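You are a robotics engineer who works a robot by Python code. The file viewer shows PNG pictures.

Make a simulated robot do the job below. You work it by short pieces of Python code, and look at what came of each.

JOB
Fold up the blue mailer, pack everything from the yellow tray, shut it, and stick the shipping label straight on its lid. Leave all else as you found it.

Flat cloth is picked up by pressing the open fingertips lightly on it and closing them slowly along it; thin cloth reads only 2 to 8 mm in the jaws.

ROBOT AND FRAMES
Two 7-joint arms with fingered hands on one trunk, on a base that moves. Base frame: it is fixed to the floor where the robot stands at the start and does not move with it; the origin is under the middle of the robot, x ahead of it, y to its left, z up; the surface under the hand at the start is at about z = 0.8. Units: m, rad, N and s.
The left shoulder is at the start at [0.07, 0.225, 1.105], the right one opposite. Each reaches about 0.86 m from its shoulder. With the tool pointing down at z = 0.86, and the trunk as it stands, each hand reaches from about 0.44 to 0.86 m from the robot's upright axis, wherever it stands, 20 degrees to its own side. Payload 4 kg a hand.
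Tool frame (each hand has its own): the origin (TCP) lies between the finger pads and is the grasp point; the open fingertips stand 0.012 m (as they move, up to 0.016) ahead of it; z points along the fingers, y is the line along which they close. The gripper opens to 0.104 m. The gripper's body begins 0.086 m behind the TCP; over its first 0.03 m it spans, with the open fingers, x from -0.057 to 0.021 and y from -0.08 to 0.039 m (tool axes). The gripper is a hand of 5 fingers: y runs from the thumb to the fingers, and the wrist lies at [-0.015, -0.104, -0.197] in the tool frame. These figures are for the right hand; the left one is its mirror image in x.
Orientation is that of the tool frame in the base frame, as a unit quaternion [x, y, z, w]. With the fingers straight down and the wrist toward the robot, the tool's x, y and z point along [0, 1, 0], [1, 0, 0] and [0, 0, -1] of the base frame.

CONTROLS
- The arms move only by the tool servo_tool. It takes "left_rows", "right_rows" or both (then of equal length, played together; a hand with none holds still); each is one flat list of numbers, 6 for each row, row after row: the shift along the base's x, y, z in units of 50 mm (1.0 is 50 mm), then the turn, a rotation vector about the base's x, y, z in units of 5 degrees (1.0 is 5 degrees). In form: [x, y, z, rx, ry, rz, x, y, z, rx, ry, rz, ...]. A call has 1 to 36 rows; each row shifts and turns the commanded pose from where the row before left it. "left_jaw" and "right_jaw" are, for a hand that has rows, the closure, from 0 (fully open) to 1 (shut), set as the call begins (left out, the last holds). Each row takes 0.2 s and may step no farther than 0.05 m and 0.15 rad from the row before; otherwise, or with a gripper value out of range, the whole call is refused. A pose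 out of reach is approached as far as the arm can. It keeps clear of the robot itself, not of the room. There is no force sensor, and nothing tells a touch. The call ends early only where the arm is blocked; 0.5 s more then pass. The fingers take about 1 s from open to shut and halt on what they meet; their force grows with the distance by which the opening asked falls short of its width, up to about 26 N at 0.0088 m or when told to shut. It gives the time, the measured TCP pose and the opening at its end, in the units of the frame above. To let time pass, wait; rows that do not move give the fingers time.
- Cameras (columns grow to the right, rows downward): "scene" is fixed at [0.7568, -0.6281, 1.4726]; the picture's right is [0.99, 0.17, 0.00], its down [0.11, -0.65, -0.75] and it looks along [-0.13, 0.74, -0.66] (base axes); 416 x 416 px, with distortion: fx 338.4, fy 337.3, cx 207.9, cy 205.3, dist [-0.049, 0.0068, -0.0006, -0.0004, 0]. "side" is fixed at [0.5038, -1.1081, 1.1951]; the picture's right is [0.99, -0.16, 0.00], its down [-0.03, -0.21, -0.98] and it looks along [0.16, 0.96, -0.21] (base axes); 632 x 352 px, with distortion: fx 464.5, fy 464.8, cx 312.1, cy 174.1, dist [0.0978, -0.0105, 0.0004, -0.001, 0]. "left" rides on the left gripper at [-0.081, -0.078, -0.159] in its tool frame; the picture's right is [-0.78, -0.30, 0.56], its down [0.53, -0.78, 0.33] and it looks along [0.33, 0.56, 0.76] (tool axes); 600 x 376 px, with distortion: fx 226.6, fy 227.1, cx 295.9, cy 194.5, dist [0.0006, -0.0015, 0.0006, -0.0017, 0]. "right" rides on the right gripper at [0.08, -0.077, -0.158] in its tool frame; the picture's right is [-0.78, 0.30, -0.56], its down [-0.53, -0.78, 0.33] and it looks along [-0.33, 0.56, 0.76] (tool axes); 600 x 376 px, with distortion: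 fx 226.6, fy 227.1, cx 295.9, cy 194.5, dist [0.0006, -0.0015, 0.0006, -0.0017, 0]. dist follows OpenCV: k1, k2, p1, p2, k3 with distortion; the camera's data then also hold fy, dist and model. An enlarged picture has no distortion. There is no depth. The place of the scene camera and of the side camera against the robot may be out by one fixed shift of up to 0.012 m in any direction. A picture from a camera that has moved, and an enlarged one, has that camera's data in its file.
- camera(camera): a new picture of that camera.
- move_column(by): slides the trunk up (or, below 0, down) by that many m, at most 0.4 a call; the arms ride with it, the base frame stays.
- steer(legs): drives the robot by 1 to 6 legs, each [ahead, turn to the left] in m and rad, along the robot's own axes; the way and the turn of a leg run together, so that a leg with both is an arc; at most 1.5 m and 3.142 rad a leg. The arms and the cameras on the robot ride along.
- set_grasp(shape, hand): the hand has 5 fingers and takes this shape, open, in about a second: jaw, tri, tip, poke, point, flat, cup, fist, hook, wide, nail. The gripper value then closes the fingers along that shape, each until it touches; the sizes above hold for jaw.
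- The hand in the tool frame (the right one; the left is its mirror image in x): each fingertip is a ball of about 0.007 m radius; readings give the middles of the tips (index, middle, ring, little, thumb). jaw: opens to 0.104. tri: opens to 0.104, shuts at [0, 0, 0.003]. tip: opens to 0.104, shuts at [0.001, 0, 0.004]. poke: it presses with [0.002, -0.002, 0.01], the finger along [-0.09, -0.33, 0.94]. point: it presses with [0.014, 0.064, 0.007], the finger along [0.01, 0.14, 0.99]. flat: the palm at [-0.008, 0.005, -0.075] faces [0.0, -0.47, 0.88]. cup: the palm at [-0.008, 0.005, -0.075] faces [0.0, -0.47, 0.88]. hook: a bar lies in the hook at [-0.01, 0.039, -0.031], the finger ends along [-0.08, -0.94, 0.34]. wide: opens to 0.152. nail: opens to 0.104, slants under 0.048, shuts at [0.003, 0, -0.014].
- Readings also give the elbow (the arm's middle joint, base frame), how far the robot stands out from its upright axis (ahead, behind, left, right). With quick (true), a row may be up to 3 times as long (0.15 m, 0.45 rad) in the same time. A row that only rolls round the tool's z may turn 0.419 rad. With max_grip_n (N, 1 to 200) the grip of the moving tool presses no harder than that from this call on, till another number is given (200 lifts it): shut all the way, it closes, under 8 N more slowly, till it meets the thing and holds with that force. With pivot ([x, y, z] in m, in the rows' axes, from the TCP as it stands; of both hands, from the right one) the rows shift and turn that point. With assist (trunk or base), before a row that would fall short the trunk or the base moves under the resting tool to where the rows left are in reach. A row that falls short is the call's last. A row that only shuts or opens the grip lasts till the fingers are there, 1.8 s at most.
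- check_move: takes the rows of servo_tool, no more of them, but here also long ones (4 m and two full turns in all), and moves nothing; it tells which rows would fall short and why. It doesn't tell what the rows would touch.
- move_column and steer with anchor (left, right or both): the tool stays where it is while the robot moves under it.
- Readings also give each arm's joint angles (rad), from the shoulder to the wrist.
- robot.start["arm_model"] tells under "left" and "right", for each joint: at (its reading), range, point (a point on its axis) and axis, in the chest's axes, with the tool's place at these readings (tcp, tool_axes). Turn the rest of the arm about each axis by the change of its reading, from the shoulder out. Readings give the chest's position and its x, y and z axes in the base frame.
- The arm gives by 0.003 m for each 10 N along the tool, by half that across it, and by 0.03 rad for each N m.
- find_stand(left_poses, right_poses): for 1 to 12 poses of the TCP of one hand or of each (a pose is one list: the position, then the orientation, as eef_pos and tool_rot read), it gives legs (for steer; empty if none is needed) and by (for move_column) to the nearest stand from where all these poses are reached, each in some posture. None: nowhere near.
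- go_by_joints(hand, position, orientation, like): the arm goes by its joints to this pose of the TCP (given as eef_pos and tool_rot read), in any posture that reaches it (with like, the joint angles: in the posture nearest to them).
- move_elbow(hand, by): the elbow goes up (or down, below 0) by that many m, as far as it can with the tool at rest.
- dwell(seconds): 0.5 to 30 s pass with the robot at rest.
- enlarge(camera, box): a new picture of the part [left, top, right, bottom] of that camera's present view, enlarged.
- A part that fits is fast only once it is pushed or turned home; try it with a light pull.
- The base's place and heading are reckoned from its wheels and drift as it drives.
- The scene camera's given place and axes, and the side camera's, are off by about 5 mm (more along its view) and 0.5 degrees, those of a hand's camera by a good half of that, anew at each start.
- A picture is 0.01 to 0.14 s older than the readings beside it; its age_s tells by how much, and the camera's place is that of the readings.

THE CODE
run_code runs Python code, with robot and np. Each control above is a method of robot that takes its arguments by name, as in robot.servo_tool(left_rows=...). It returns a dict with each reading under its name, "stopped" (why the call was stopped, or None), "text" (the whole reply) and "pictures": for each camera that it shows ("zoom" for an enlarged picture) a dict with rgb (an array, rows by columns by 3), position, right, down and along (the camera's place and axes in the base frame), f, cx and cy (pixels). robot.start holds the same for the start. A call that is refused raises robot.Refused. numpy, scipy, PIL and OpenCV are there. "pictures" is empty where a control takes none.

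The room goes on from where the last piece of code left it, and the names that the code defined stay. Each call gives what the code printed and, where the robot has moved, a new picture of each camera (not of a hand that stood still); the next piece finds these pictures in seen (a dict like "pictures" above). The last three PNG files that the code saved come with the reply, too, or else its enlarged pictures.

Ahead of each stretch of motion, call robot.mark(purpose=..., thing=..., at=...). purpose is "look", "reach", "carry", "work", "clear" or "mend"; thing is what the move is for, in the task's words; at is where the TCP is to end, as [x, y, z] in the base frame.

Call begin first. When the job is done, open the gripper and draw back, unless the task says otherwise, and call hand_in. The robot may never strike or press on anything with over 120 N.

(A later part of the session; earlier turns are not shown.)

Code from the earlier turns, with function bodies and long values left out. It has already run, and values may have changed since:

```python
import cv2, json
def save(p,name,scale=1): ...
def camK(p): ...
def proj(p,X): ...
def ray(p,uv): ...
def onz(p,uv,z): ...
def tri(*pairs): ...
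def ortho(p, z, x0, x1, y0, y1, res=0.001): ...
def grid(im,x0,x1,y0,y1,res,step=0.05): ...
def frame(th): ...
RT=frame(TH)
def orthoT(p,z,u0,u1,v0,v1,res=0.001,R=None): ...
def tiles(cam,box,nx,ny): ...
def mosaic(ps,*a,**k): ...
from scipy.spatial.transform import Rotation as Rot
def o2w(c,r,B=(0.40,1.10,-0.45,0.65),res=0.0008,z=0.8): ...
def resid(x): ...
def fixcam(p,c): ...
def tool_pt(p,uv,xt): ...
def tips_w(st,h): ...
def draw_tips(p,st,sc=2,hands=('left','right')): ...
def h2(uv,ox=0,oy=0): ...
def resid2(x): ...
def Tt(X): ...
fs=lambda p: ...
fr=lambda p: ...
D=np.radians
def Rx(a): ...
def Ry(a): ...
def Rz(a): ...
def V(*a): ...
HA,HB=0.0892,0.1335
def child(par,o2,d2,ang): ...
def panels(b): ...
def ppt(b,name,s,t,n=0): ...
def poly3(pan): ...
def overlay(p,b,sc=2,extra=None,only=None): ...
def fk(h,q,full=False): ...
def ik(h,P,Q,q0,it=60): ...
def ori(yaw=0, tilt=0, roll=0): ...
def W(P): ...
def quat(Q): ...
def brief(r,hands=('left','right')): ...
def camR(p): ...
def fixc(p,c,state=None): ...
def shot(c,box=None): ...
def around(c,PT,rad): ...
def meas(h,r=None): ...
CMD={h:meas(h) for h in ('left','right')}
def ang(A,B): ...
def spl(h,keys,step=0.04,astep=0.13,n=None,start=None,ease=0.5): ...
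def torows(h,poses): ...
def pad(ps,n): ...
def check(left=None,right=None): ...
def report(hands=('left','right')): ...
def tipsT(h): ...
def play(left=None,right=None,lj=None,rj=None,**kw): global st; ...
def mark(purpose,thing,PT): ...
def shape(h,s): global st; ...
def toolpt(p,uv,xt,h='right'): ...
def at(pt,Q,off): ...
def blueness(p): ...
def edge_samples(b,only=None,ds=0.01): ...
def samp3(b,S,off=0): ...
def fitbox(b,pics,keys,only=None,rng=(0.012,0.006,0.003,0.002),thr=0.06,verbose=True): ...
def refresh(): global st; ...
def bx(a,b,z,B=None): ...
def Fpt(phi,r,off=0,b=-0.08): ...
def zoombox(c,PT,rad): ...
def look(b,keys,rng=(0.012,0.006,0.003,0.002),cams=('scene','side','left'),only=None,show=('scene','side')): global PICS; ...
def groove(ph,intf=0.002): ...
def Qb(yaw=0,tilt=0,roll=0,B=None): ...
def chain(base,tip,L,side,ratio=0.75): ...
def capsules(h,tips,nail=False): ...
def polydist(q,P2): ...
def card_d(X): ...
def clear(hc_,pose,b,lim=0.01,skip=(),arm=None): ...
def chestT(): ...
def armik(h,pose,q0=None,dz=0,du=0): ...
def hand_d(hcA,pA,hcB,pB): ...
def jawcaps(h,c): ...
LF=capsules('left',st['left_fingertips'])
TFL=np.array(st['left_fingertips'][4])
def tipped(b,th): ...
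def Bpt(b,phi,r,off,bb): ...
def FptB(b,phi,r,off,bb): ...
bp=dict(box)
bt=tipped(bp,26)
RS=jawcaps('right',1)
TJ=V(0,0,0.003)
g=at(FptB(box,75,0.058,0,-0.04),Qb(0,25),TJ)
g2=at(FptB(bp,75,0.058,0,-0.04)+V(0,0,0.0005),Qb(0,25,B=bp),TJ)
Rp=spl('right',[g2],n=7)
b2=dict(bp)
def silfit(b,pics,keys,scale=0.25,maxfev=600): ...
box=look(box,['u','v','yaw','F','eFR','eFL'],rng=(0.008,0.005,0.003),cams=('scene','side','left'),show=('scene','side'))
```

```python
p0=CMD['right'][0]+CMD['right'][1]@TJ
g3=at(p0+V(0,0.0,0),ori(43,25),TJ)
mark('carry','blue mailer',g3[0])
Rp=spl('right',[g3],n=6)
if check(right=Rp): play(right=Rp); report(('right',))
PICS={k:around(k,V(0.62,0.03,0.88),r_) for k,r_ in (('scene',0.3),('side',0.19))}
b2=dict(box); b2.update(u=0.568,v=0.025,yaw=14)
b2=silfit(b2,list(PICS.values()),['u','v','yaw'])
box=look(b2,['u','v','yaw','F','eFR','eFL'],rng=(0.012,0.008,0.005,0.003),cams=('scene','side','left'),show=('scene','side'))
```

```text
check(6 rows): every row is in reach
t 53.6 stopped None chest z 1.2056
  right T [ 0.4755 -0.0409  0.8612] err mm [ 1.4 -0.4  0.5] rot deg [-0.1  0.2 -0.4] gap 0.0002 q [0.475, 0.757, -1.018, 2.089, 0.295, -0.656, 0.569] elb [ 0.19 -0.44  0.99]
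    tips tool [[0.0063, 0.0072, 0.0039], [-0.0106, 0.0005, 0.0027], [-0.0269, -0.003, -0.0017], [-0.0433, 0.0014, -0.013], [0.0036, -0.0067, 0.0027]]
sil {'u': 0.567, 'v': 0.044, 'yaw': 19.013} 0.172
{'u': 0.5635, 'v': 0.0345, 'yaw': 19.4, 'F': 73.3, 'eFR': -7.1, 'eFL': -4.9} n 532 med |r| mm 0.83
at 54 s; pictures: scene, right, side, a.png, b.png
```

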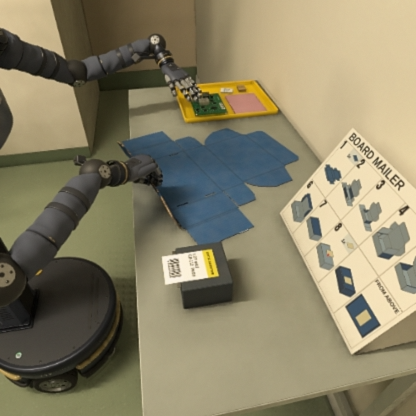

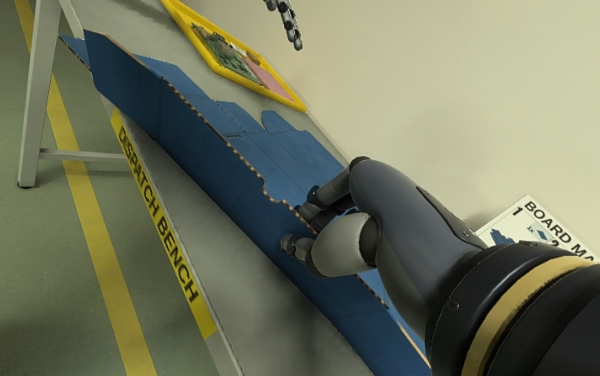

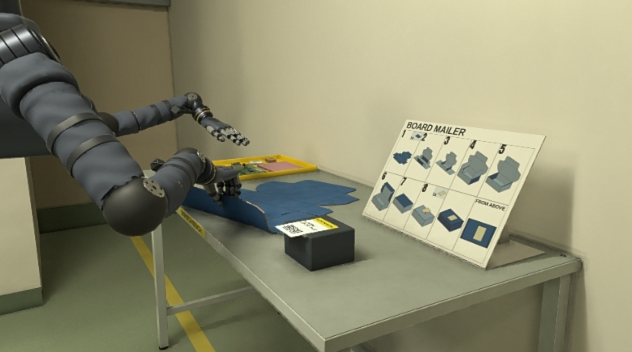

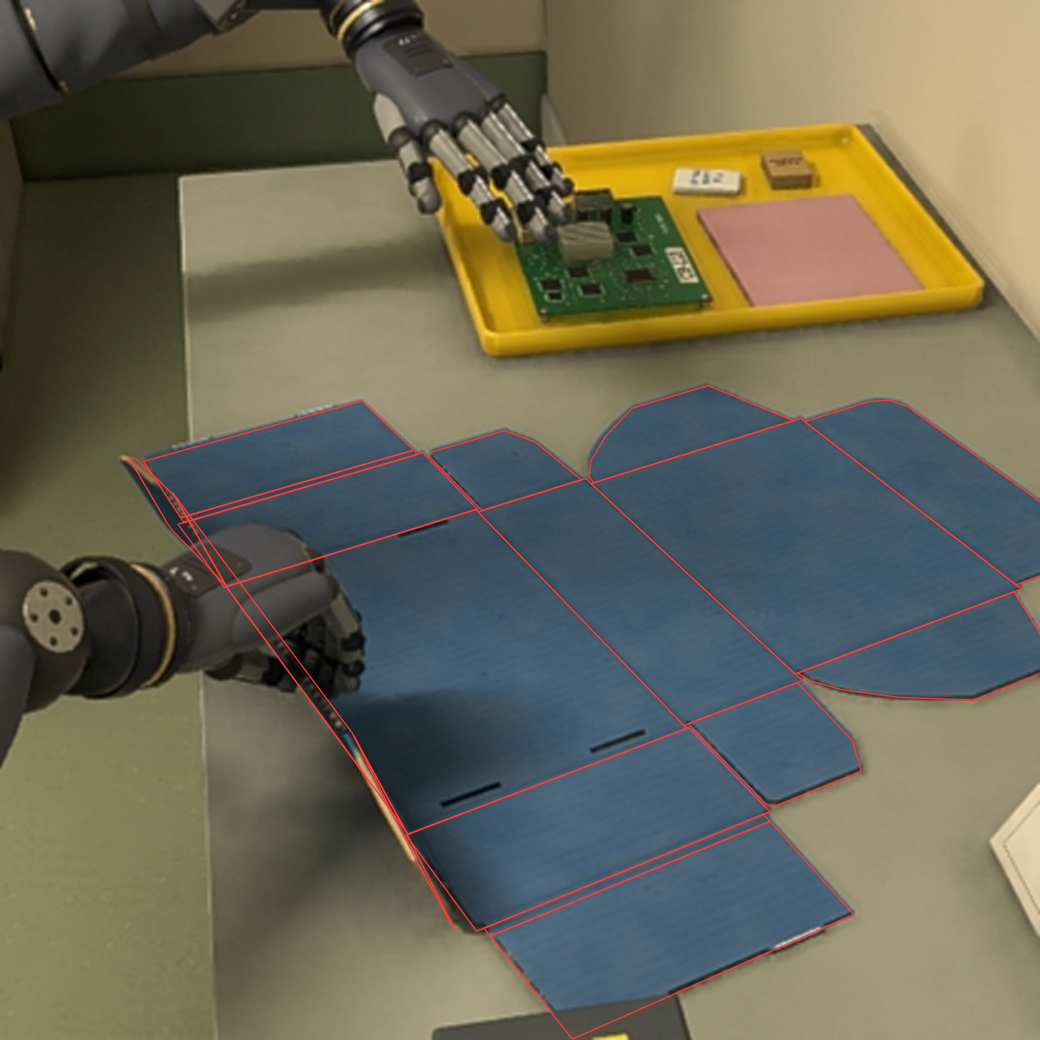

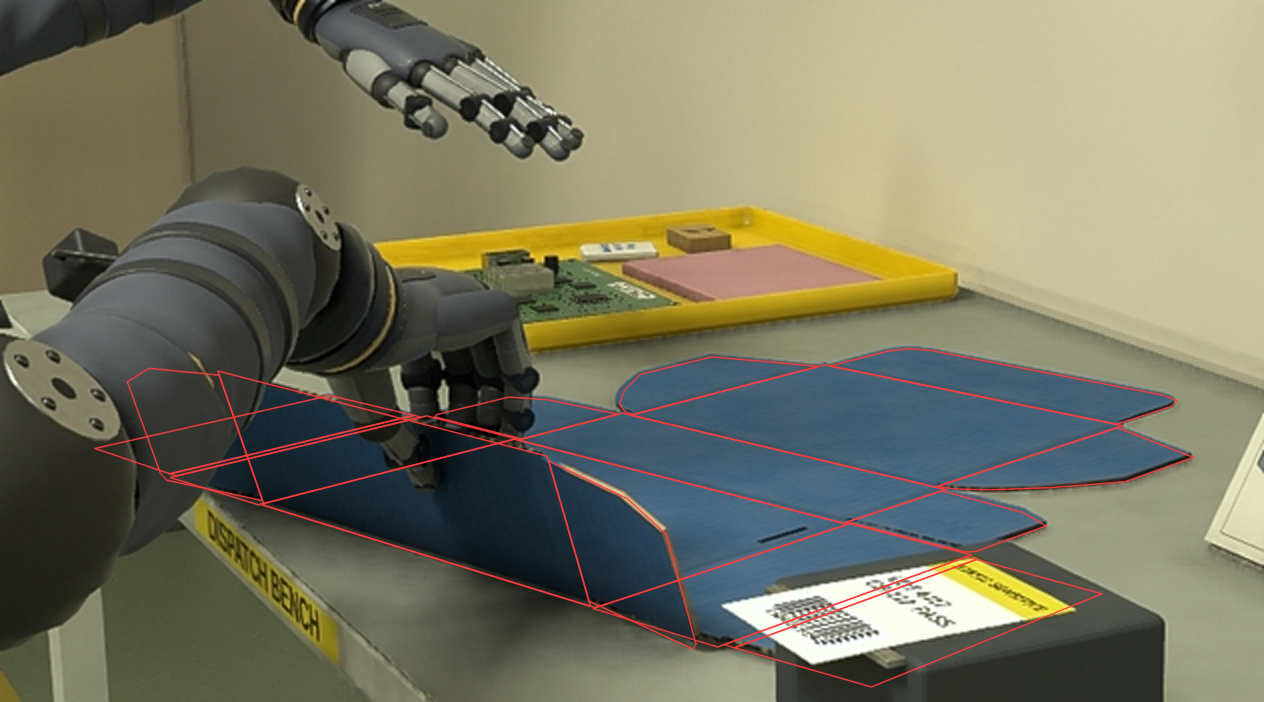

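```python
def rotF(pose,ang_,hand_ang,B,dz=0):
    ax=Rz(D(B['yaw']))@V(0,1,0); c=bx(-HA,0,0.8015,B); p=pose[0]+pose[1]@TJ
    p=c+Rot.from_rotvec(-D(ang_)*ax).as_matrix()@(p-c)+V(0,0,dz); return at(p,Rot.from_rotvec(-D(hand_ang)*ax).as_matrix()@pose[1],TJ)
R0=CMD['right']; Bflat=dict(box)
Rp=[rotF(R0,a,a*0.5,box,-0.002*min(1,a/6)) for a in (0,1,4,9,15,21,27,32,36,38)]
wait=at(bx(0.168,0.28,0.868),Qb(-72,20),TFL)
Lp=spl('left',[(V(0.63,0.38,0.90),ori(-58,16)),wait],n=6)
print(wait[0],clear(LF,wait,box),clear(RS,Rp[-1],tipped(box,24),skip=('F',)))
mark('work','blue mailer: tip the lid off the bench',Rp[-1][0])
if check(Lp,Rp): play(Lp,Rp); report()
def tipfit(b,th):
    c=tipped(b,th); c['F']=35+th; return c
PICS={k:around(k,V(0.62,0.03,0.88),r_) for k,r_ in (('scene',0.3),('side',0.19))}
b2=silfit(tipfit(box,22),list(PICS.values()),['u','v','z','yaw','pitch'])
bt=look(b2,['u','v','z','yaw','pitch','roll','F','B','L'],rng=(0.012,0.008,0.005,0.003),cams=('scene','side','left'),show=('scene','side','left'))
```

```text
[0.63877517 0.40888917 0.80402319] [] []
check(10 rows): every row is in reach
t 56.1 stopped None chest z 1.2059
  left T [0.6366 0.4087 0.8048] err mm [-2.2 -0.2  0.8] rot deg [-0.2  0.1 -0.2] gap 0.0002 q [0.82, 0.581, -0.112, 0.478, 1.504, -1.319, -1.637] elb [0.28 0.4  1.03]
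    tips tool [[-0.0123, 0.0962, -0.0247], [0.0101, 0.1058, -0.0188], [0.0333, 0.0977, -0.0238], [0.0544, 0.073, -0.0336], [-0.0408, 0.0571, -0.0473]]
  right T [ 0.4446 -0.0525  0.8374] err mm [ 0.3 -1.5  2.8] rot deg [ 0.2 -0.3 -0.2] gap 0.0002 q [-0.038, 0.668, -0.71, 2.049, -0.253, -0.201, 0.595] elb [ 0.08 -0.42  0.94]
    tips tool [[0.0067, 0.0062, 0.0047], [-0.0118, 0.0008, 0.0042], [-0.0269, -0.003, -0.0017], [-0.0433, 0.0014, -0.013], [0.0019, -0.0071, 0.0031]]
sil {'u': 0.558, 'v': 0.031, 'z': 0.815, 'yaw': 17.318, 'pitch': -3.91} 0.277
{'u': 0.5556, 'v': 0.0317, 'z': 0.8099, 'yaw': 20.4, 'pitch': 4.3, 'roll': -0.1, 'F': 30.1, 'B': 4.2, 'L': -0.1} n 410 med |r| mm 0.58
at 56 s; pictures: scene, right, left, side, a.png, b.png, c.png
```

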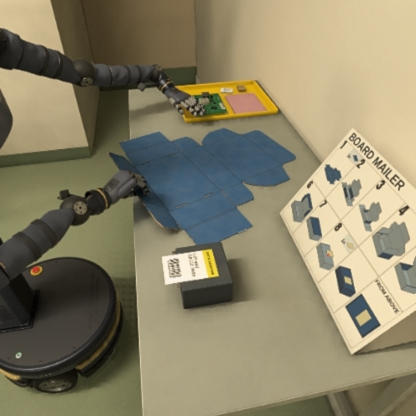

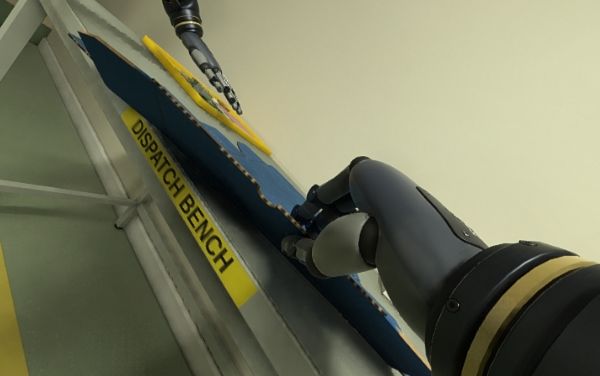

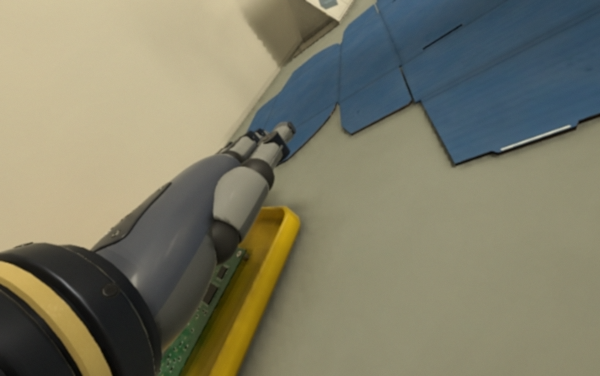

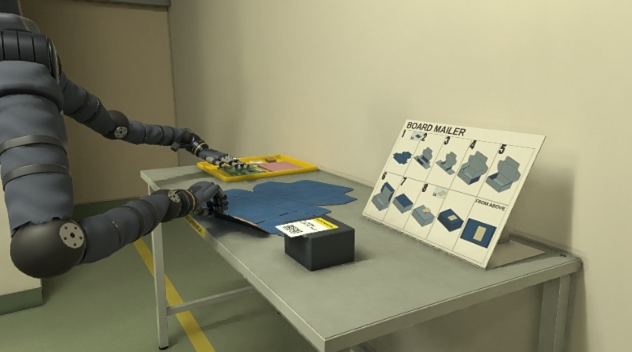

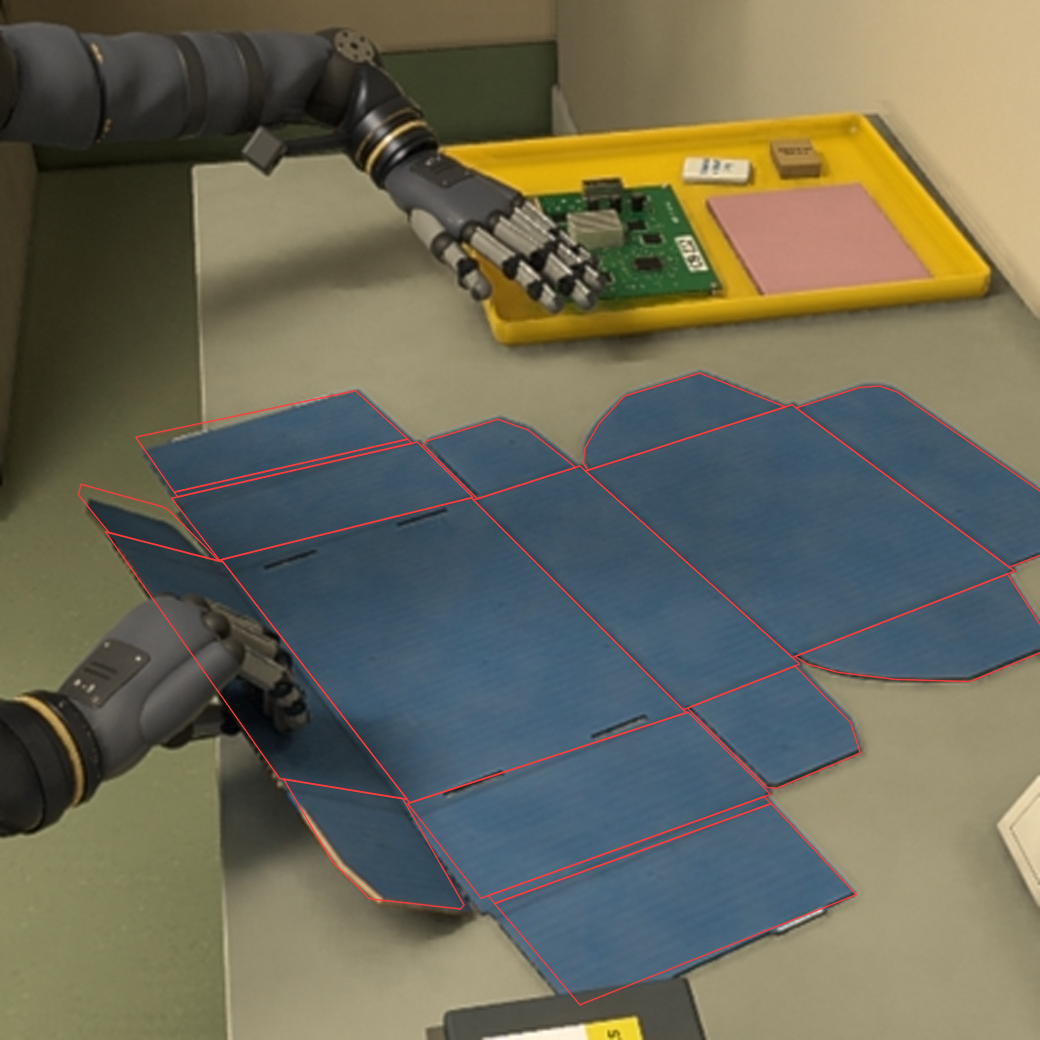

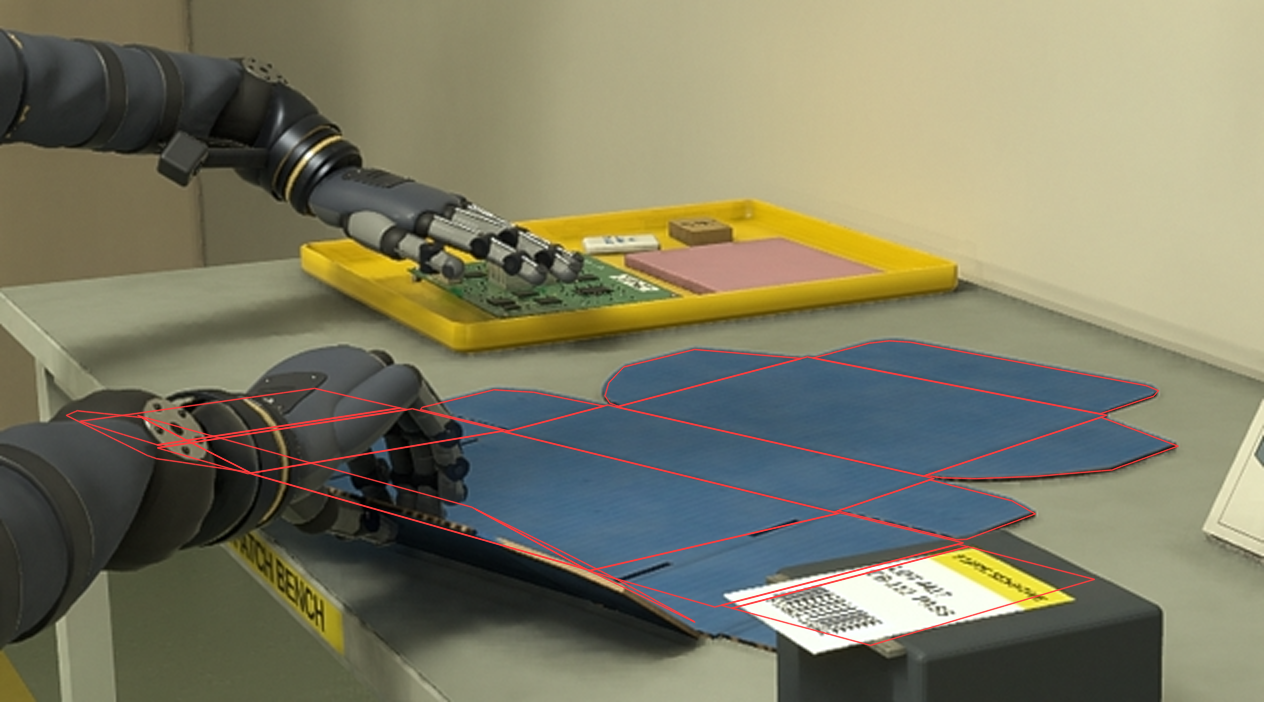

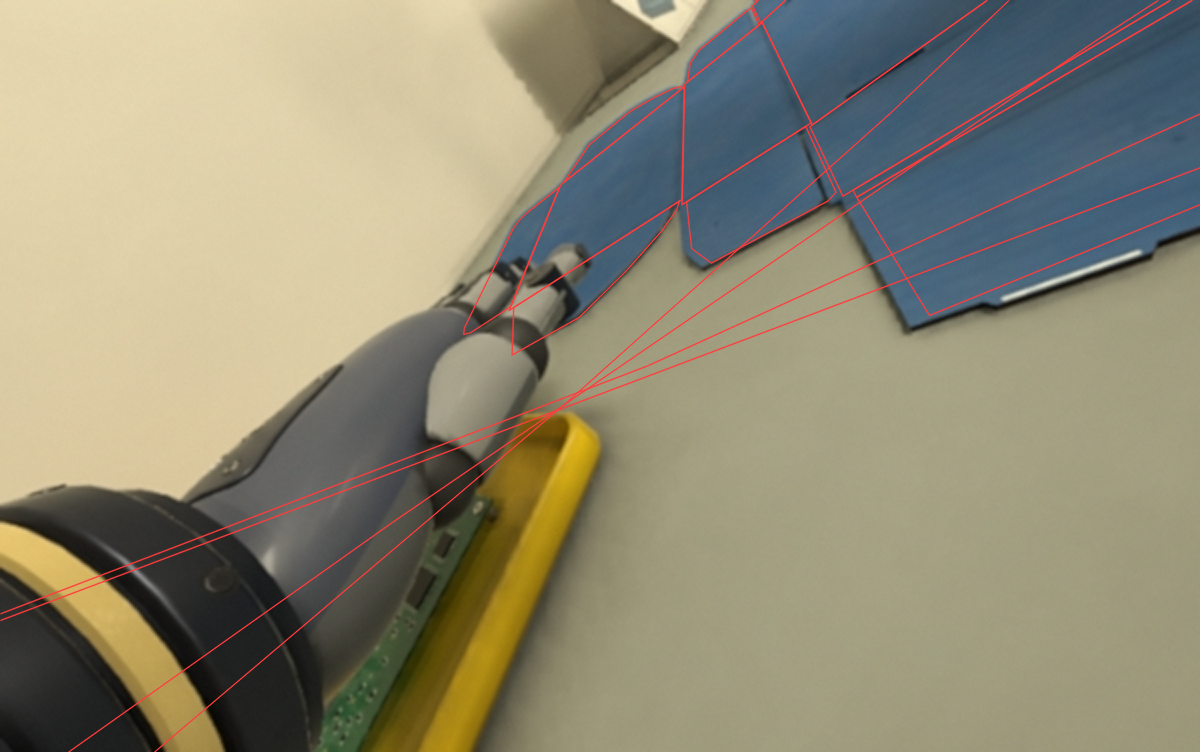

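```python
save(around('side',V(0.52,-0.12,0.82),0.075),'a.png',2)
save(shot('right',[0,0,400,376]),'b.png',2)
save(shot('left',[280,0,600,200]),'c.png',2)
```

```text
at 56 s; pictures: a.png, b.png, c.png
```

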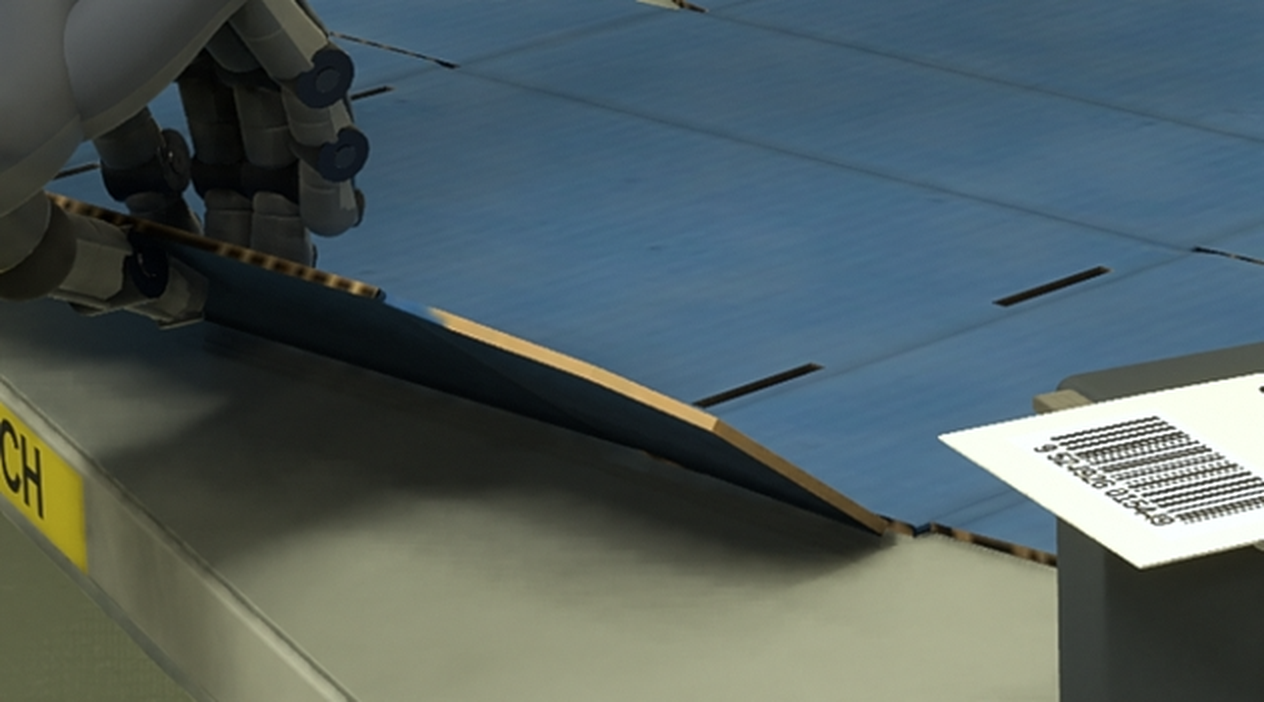

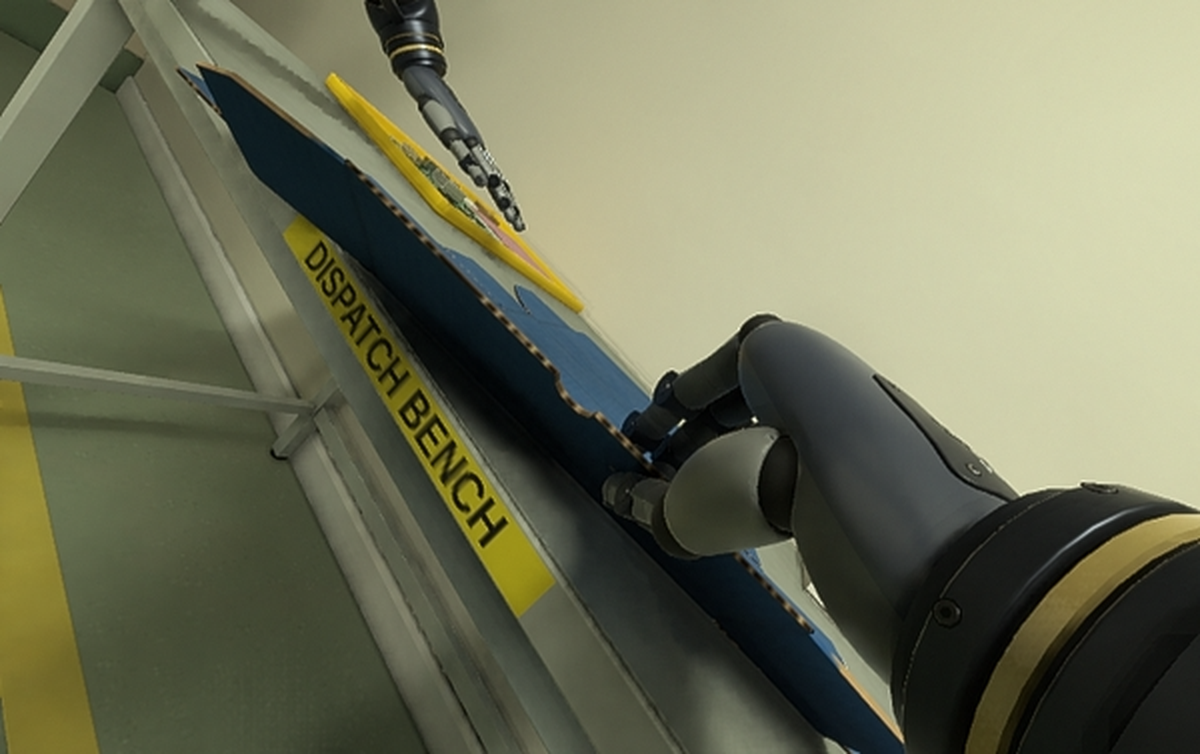

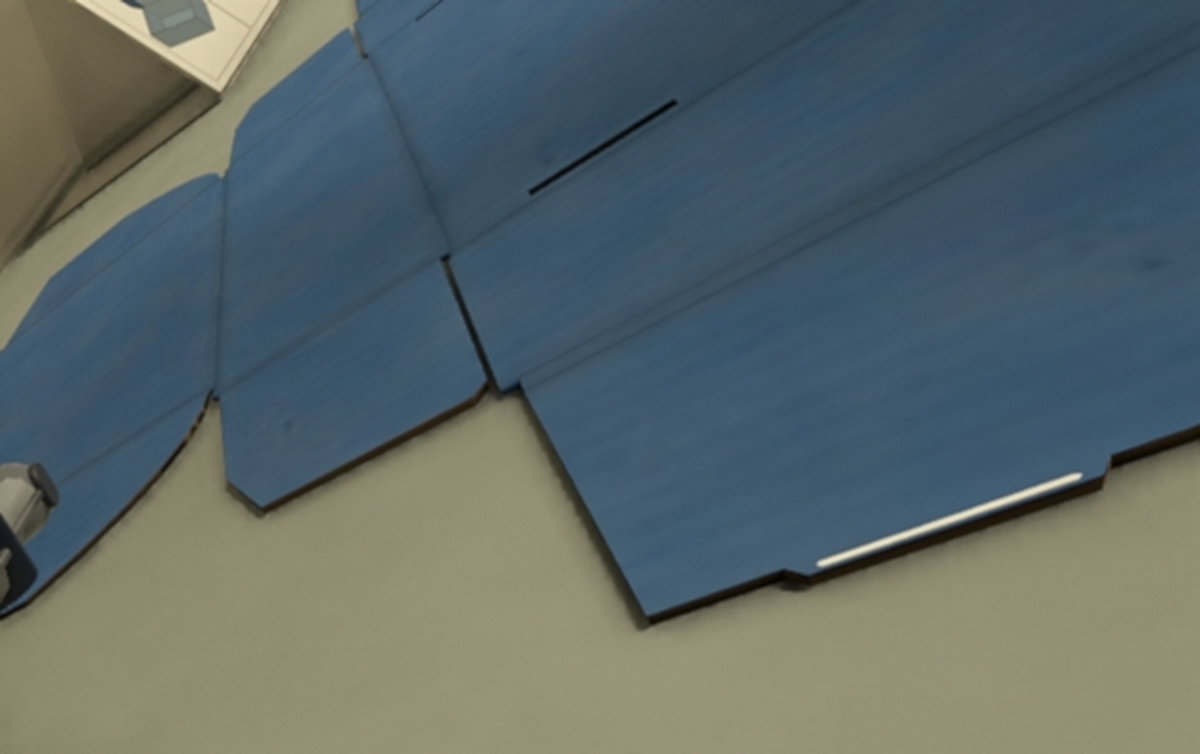

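```python
Bflat.update(u=0.5565,v=0.032,yaw=20.2)
axv=Rz(D(Bflat['yaw']))@V(0,1,0)
pin=CMD['right'][0]+CMD['right'][1]@TJ; bpin=(Rz(D(Bflat['yaw'])).T@(pin-bx(0,0,0,Bflat)))[1]; print('pinch b',bpin,Rz(D(Bflat['yaw'])).T@(pin-bx(-HA,0,0.8015,Bflat)))
def liftpose(Fw,th):
    c=bx(0.4255,0,0.8015,Bflat); R=Rot.from_rotvec(D(th)*axv).as_matrix(); p=FptB(Bflat,Fw,0.058,0,bpin)
    return at(c+R@(p-c)*(1-0.012*th/30),Rot.from_rotvec(D(th-0.5*(73-Fw))*axv).as_matrix()@R0[1],TJ)
def lifted(th):
    c=bx(0.4255,0,0.8015,Bflat); p=c+Rot.from_rotvec(D(th)*axv).as_matrix()@(bx(0,0,0.8015,Bflat)-c); b=dict(Bflat); b.update(u=p[0],v=p[1],z=p[2],pitch=th,F=73); return b
Rp=spl('right',[liftpose(50,1),liftpose(65,5),liftpose(73,12),liftpose(73,22),liftpose(73,31)],step=0.03)
print([clear(LF,CMD['left'],lifted(a),lim=0.02) for a in (5,10,15,20,31)])
mark('mend','blue mailer: lift its front',Rp[-1][0])
if check(right=Rp): play(right=Rp); report()
PICS={k:around(k,V(0.62,0.03,0.92),r_) for k,r_ in (('scene',0.32),('side',0.21))}
b2=lifted(31); b2.update(pitch=38,B=8,L=6,z=b2['z']-0.01)
b2=silfit(b2,list(PICS.values()),['u','v','z','yaw','pitch','B','L'])
bt=fitbox(b2,list(PICS.values()),['u','v','z','yaw','pitch','roll','F','B','L','T','SR','SL'])
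save(overlay(PICS['scene'],bt,2.5),'a.png'); save(overlay(PICS['side'],bt),'b.png'); save(overlay(shot('left'),bt),'c.png')
```

```text
pinch b -0.038707828290207094 [-0.04280453 -0.03870783  0.03095078]
[['tray/lit2 14'], ['tray/lit2 14'], ['tray/lit2 14'], ['tray/lit2 14'], ['tray/lit2 14']]
check(13 rows): every row is in reach
t 59.4 stopped None chest z 1.2043
  left T [0.6371 0.4086 0.8045] err mm [-1.7 -0.2  0.5] rot deg [-0.2  0.2 -0.1] gap 0.0002 q [0.817, 0.583, -0.112, 0.489, 1.504, -1.321, -1.628] elb [0.29 0.41 1.03]
    tips tool [[-0.0123, 0.0962, -0.0247], [0.011, 0.1061, -0.0195], [0.0333, 0.0977, -0.0238], [0.0544, 0.073, -0.0336], [-0.0408, 0.0571, -0.0473]]
  right T [ 0.5739 -0.0029  1.1213] err mm [ 0.2  0.1 -0.5] rot deg [0.2 0.  0.2] gap 0.0002 q [1.415, 0.361, -0.967, 1.491, 1.337, -1.491, 0.384] elb [ 0.38 -0.33  1.17]
    tips tool [[0.0056, 0.0058, 0.0034], [-0.01, 0.0024, 0.0039], [-0.0267, -0.0012, -0.0016], [-0.0433, 0.0014, -0.013], [0.0003, -0.0066, 0.0033]]
sil {'u': 0.614, 'v': 0.07, 'z': 1.013, 'yaw': 26.348, 'pitch': 33.527, 'B': 0.831, 'L': 2.366} 0.437
{'u': 0.6124, 'v': 0.0634, 'z': 1.0135, 'yaw': 27.1, 'pitch': 33.8, 'roll': 0.4, 'F': 67.5, 'B': 2.6, 'L': 2.8, 'T': -0.2, 'SR': 0.2, 'SL': -0.7} n 345 med |r| mm 0.68
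at 59 s; pictures: scene, right, side, a.png, b.png, c.png
```

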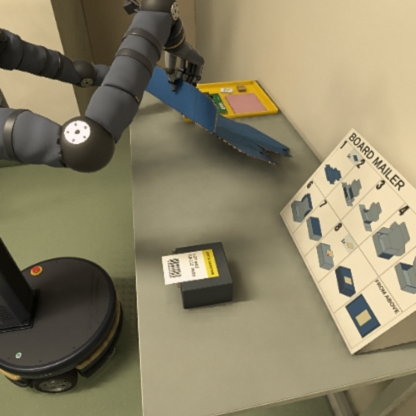

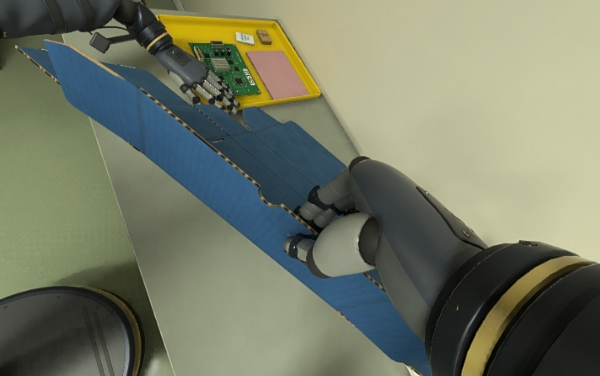

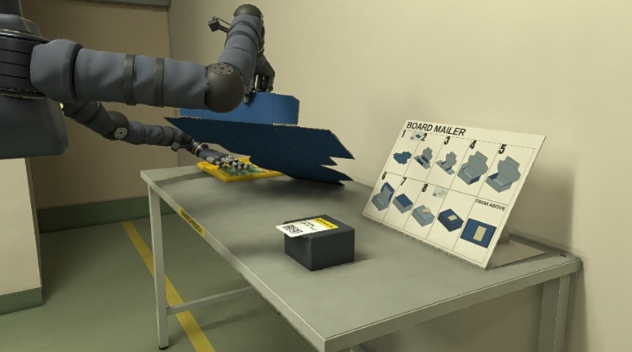

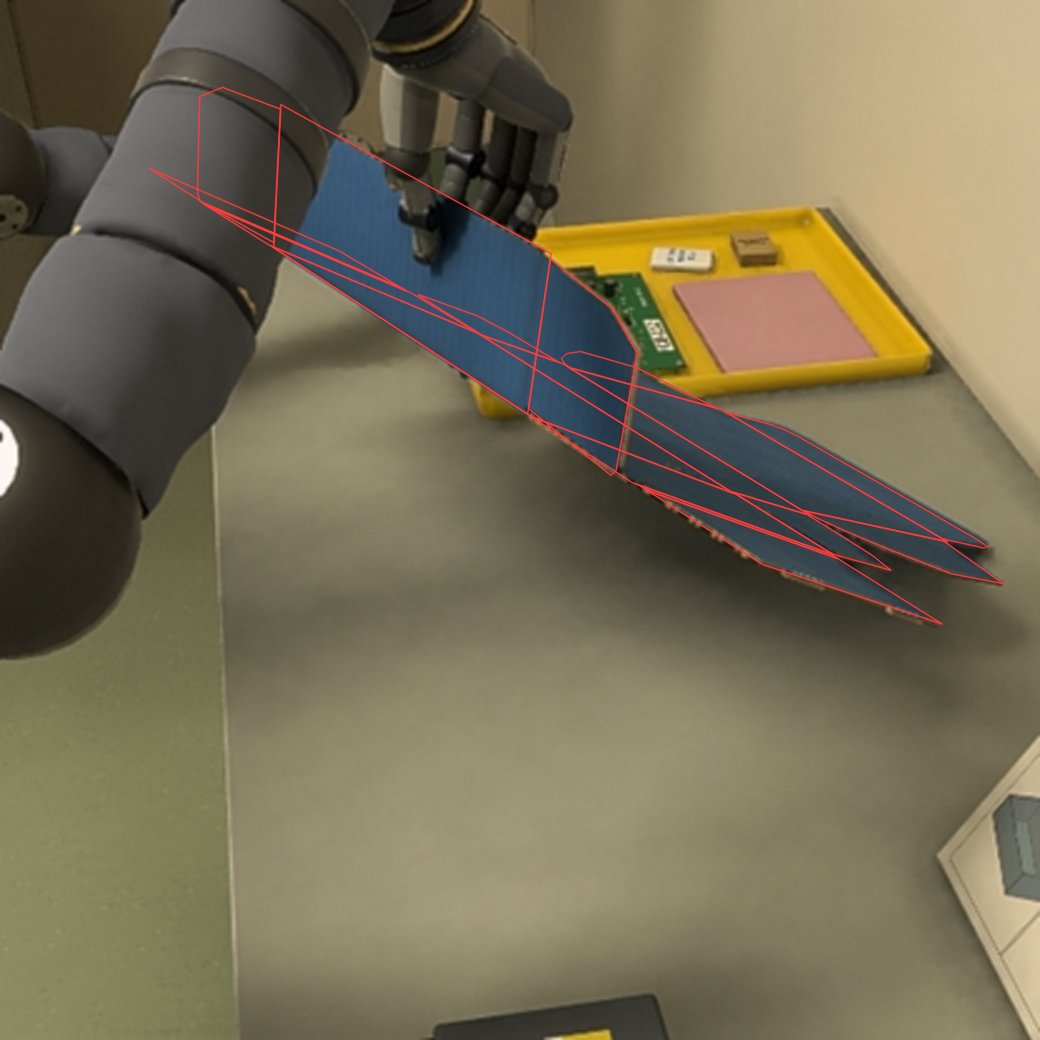

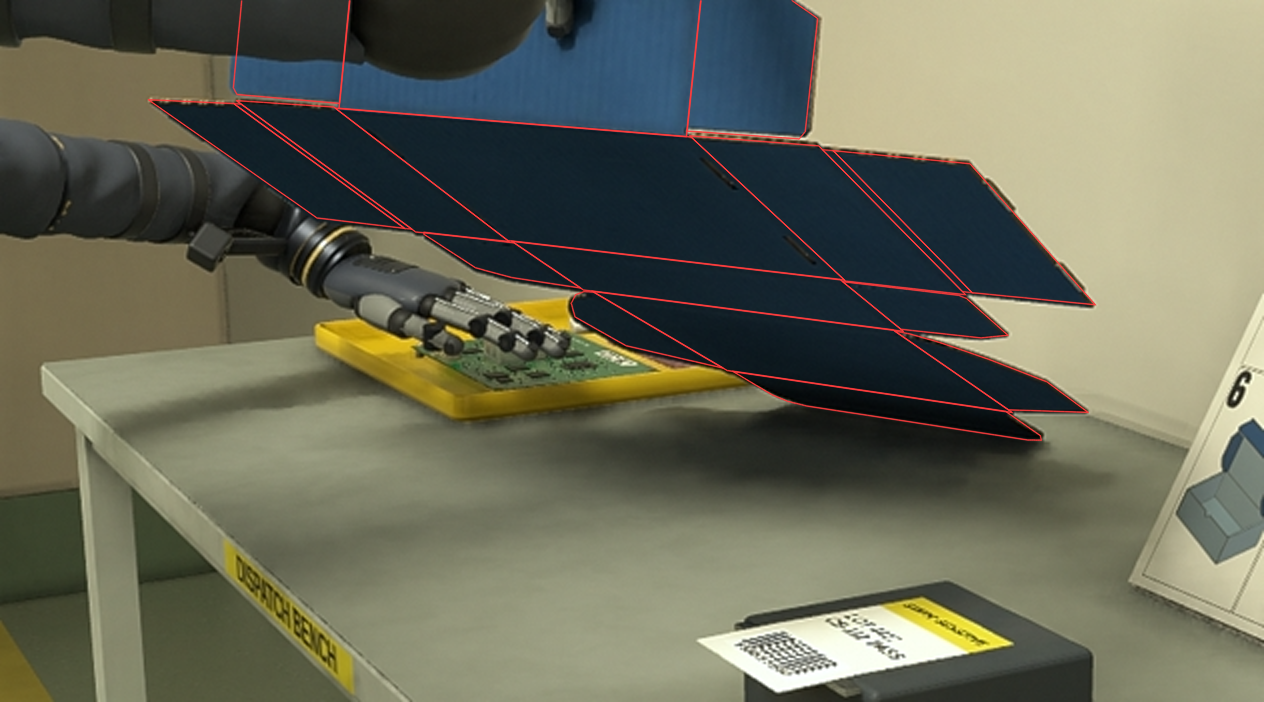

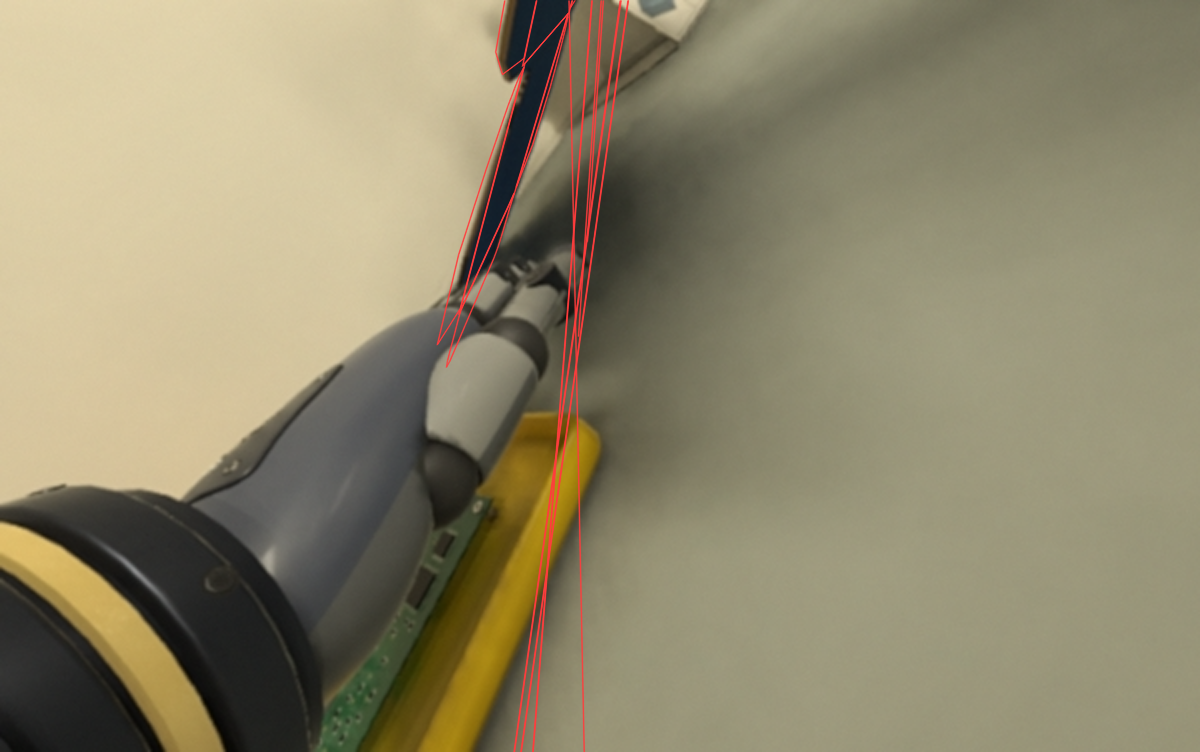

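```python
Bn=dict(Bflat); Bn.update(u=0.565,v=0.03,yaw=23,F=70)
Lin=at(bx(0.178,0.085,0.850,Bn),Qb(-80,31,B=Bn),TFL)
Lp=spl('left',[at(bx(0.172,0.20,0.860,Bn),Qb(-76,25,B=Bn),TFL),Lin],step=0.035)
for p in Lp:
    q,e,arm=armik('left',p); print(round(e,3),clear(LF,p,bt,lim=0.02,arm=arm))
check(Lp)
Bflat=Bn; axv=Rz(D(Bn['yaw']))@V(0,1,0); R0=(R0[0],ori(39,25))
def seesaw(al):
    # front crease height al above the table, blank resting on the left hand
    return at(FptB(Bn,70-np.degrees(np.arcsin((0.07-al)/0.27)),0.058,0,bpin)+V(0,0,al),Rot.from_rotvec(D(0.5*(al-0.07)/0.27*57+2)*axv).as_matrix()@R0[1],TJ)
Rp=spl('right',[liftpose(70,22),liftpose(70,15),seesaw(0.06),seesaw(0.001)],step=0.035)
print(np.round([p[0] for p in Rp],3)); check(right=Rp)
```

```text
0.0 ['dL/ring_f2 9', 'dL/ring_f1 11']
0.0 ['dL/ring_f1 5', 'dL/lit1 5']
0.0 ['dL/lit0 -3', 'dL/lit1 -2', 'tray/th0 20']
0.0 ['L/ring_f1 16', 'L/ring_f2 17', 'dL/lit0 1', 'dL/lit1 2', 'tray/palm 18']
0.0 ['L/lit1 8', 'L/lit0 8', 'dL/lit0 4', 'dL/lit1 5', 'IL/fore 1', 'tray/ring 15']
0.006 ['L/lit0 5', 'L/lit1 6', 'dL/lit0 8', 'dL/palm 9', 'IL/fore -18', 'tray/ring 20']
0.021 ['L/lit0 5', 'L/lit1 6', 'dL/palm 10', 'dL/lit0 12', 'IL/fore -16', 'tray/wrist 16']
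check(7 rows): left hand would fall short: row 6, 7 (row 6: the arm is stretched; short by 0.006 m and 0.0 rad; the last pose is in reach with the trunk moved by -0.05 m; with assist the robot looks for a place from which the rows are in reach)
[[ 0.562 -0.01   1.101]
 [ 0.55  -0.017  1.077]
 [ 0.537 -0.024  1.051]
 [ 0.524 -0.03   1.022]
 [ 0.511 -0.035  0.992]
 [ 0.495 -0.042  0.962]
 [ 0.482 -0.048  0.933]
 [ 0.474 -0.051  0.905]
 [ 0.469 -0.053  0.877]
 [ 0.466 -0.054  0.853]]
check(10 rows): every row is in reach
at 59 s; pictures: scene, side
```

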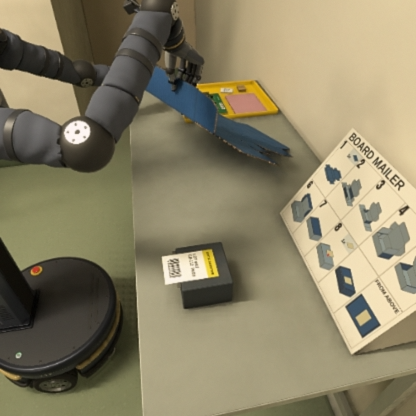

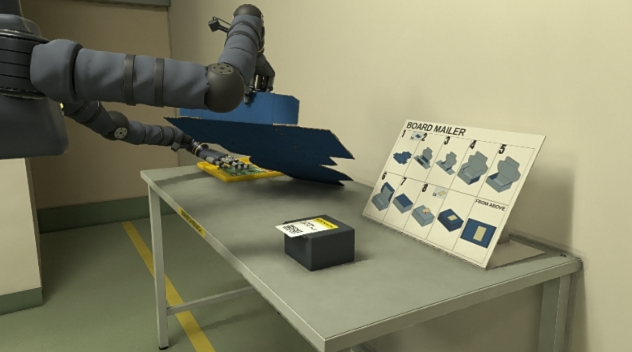

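```python
Lin=at(bx(0.168,0.172,0.846,Bn),Qb(-80,30,B=Bn),TFL)
Lp=spl('left',[at(bx(0.160,0.235,0.853,Bn),Qb(-77,25,B=Bn),TFL),Lin],step=0.035)
for p in Lp:
    q,e,arm=armik('left',p); print(round(e,3),clear(LF,p,bt,lim=0.02,arm=arm))
def resting(al,Bq,hs=0.062,ds=0.28):
    th=np.degrees(np.arcsin((al-hs)/ds)); p=bx(-HA,0,0.8015+al,Bq)+Rz(D(Bq['yaw']))@V(HA*np.cos(D(th)),0,-HA*np.sin(D(th))); b=dict(Bq); b.update(u=p[0],v=p[1],z=p[2],pitch=th); return b
for yw in (23,27):
  for b_ in [lifted(a) for a in (28,24,20)]+[resting(a,Bn) for a in (0.13,0.1,0.07,0.04,0.0)]:
    b_=dict(b_); b_['yaw']=yw; b_['v']+=(yw-23)*0.0015; print(yw,round(b_['pitch']),clear(LF,Lin,b_,lim=0.02,arm=arm,skip=('tray','table')))
check(Lp)
```

```text
0.0 ['dL/ring_f2 18', 'tray/lit2 16']
0.0 []
0.0 ['dL/lit1 19', 'tray/palm 13']
0.0 ['dL/lit0 14', 'dL/lit1 15', 'tray/palm 5', 'tray/ring 16']
0.004 ['dL/lit0 11', 'dL/lit1 12', 'tray/palm 1', 'tray/ring 1']
23 28 ['dL/lit0 17', 'dL/lit1 18']
23 24 ['dL/lit0 4', 'dL/lit1 5']
23 20 ['L/ring_f2 16', 'L/mid2 17', 'dL/lit1 -6', 'dL/lit0 -6']
23 14 ['eBL/th2 16', 'eBL/th1 20', 'L/mid2 -2', 'L/idx2 7', 'dL/mid1 -8', 'dL/mid2 -8']
23 8 ['eBL/th2 12', 'eBL/th1 15', 'L/mid2 4', 'L/idx2 10', 'dL/mid1 -9', 'dL/lit1 -9', 'IL/cam 19']
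23 2 ['eBL/th2 9', 'eBL/th1 12', 'L/mid2 8', 'L/idx2 11', 'dL/mid0 -10', 'dL/ring_f0 -10']
23 -5 ['eBL/th2 7', 'eBL/th1 10', 'L/mid2 11', 'L/idx2 12', 'dL/mid0 -7', 'dL/mid1 -6']
23 -13 ['eBL/th2 5', 'eBL/th1 10', 'L/idx2 15', 'L/mid2 17', 'dL/mid0 -2', 'dL/idx1 -1']
27 28 ['dL/lit0 11', 'dL/lit1 12']
27 24 ['L/ring_f1 17', 'L/ring_f2 17', 'dL/lit0 -0', 'dL/lit1 1']
27 20 ['L/ring_f2 5', 'L/ring_f1 7', 'dL/lit0 -10', 'dL/lit1 -9']
27 14 ['eBL/th2 19', 'L/ring_f2 -8', 'L/mid2 -8', 'dL/idx1 -9', 'dL/lit2 -8']
27 8 ['eBL/th2 15', 'eBL/th1 19', 'L/mid1 -6', 'L/mid2 -5', 'dL/idx0 -10', 'dL/idx1 -9', 'IL/cam 18']
27 2 ['eBL/th2 11', 'eBL/th1 16', 'L/mid1 -2', 'L/mid2 -1', 'dL/mid0 -10', 'dL/lit0 -10', 'IL/cam 19']
27 -5 ['eBL/th2 10', 'eBL/th1 15', 'L/mid1 2', 'L/idx1 4', 'dL/mid0 -8', 'dL/idx0 -7']
27 -13 ['eBL/th2 11', 'eBL/th1 17', 'L/idx1 7', 'L/idx2 8', 'dL/idx0 -4', 'dL/idx1 -2']
check(5 rows): every row is in reach
at 59 s; pictures: scene, side
```

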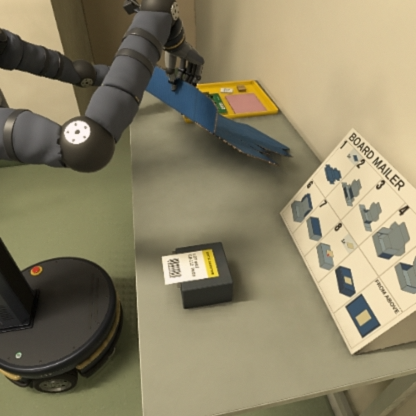

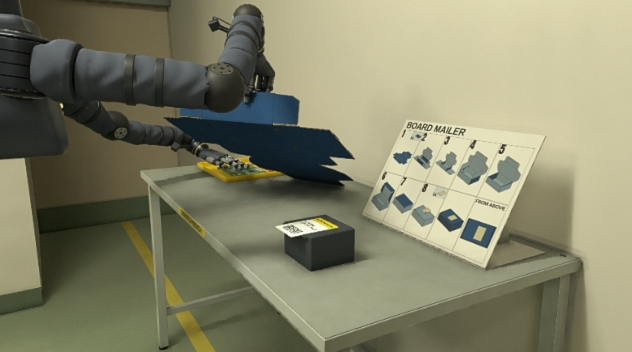

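```python
Lin=at(bx(0.165,0.165,0.850,Bn),Qb(-79,25,B=Bn),TFL)
Lp=spl('left',[at(bx(0.158,0.235,0.856,Bn),Qb(-77,22,B=Bn),TFL),Lin],step=0.035)
for p in Lp:
    q,e,arm=armik('left',p); print(round(e,3),clear(LF,p,bt,lim=0.015,arm=arm))
Rp=[CMD['right']]*(len(Lp)-1)+spl('right',[liftpose(70,22),liftpose(70,15),seesaw(0.06),seesaw(0.002)],step=0.03)
mark('reach','lid of the blue mailer',Lin[0])
if check(Lp,Rp): play(Lp,Rp); report()
PICS={k:around(k,V(0.62,0.03,0.88),r_) for k,r_ in (('scene',0.32),('side',0.21))}
b2=resting(0.005,Bn,0.045); b2.update(roll=5,B=-2,L=-2)
b2=silfit(b2,list(PICS.values()),['u','v','z','yaw','pitch','roll'])
bt=fitbox(b2,list(PICS.values()),['u','v','z','yaw','pitch','roll','F','B','L','T','SR','SL','dL'])
save(overlay(PICS['scene'],bt,2.5),'a.png'); save(overlay(PICS['side'],bt),'b.png'); save(overlay(shot('left'),bt),'c.png')
```

```text
0.0 []
0.0 []
0.0 []
0.0 ['dL/lit0 11', 'dL/lit1 12']
0.0 ['dL/lit0 8', 'dL/lit1 9']
check(16 rows): every row is in reach
t 62.9 stopped None chest z 1.205
  left T [0.6683 0.296  0.7832] err mm [-0.2  0.5  0.2] rot deg [-0.   0.1 -0.1] gap 0.0002 q [0.799, 0.407, -0.11, 0.506, 1.499, -1.222, -1.651] elb [0.3  0.35 1.01]
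    tips tool [[-0.0123, 0.0962, -0.0247], [0.011, 0.1061, -0.0195], [0.0333, 0.0977, -0.0238], [0.0544, 0.073, -0.0336], [-0.0408, 0.0571, -0.0473]]
  right T [ 0.4689 -0.0539  0.8577] err mm [2.4 0.3 3.9] rot deg [0.1 0.  0.1] gap 0.0002 q [0.393, 0.805, -1.031, 2.124, -0.007, -0.585, 0.799] elb [ 0.18 -0.45  0.99]
    tips tool [[0.0056, 0.0058, 0.0034], [-0.01, 0.0024, 0.0039], [-0.026, -0.0037, -0.0027], [-0.0433, 0.0014, -0.013], [0.0003, -0.0066, 0.0033]]
sil {'u': 0.569, 'v': 0.037, 'z': 0.825, 'yaw': 21.744, 'pitch': -13.185, 'roll': 1.852} 0.176
{'u': 0.5629, 'v': 0.0293, 'z': 0.8226, 'yaw': 21.8, 'pitch': -10.0, 'roll': 2.1, 'F': 69.4, 'B': 2.9, 'L': -2.2, 'T': 2.2, 'SR': 1.7, 'SL': -1.1, 'dL': 2.6} n 405 med |r| mm 0.68
at 63 s; pictures: scene, right, left, side, a.png, b.png, c.png
```

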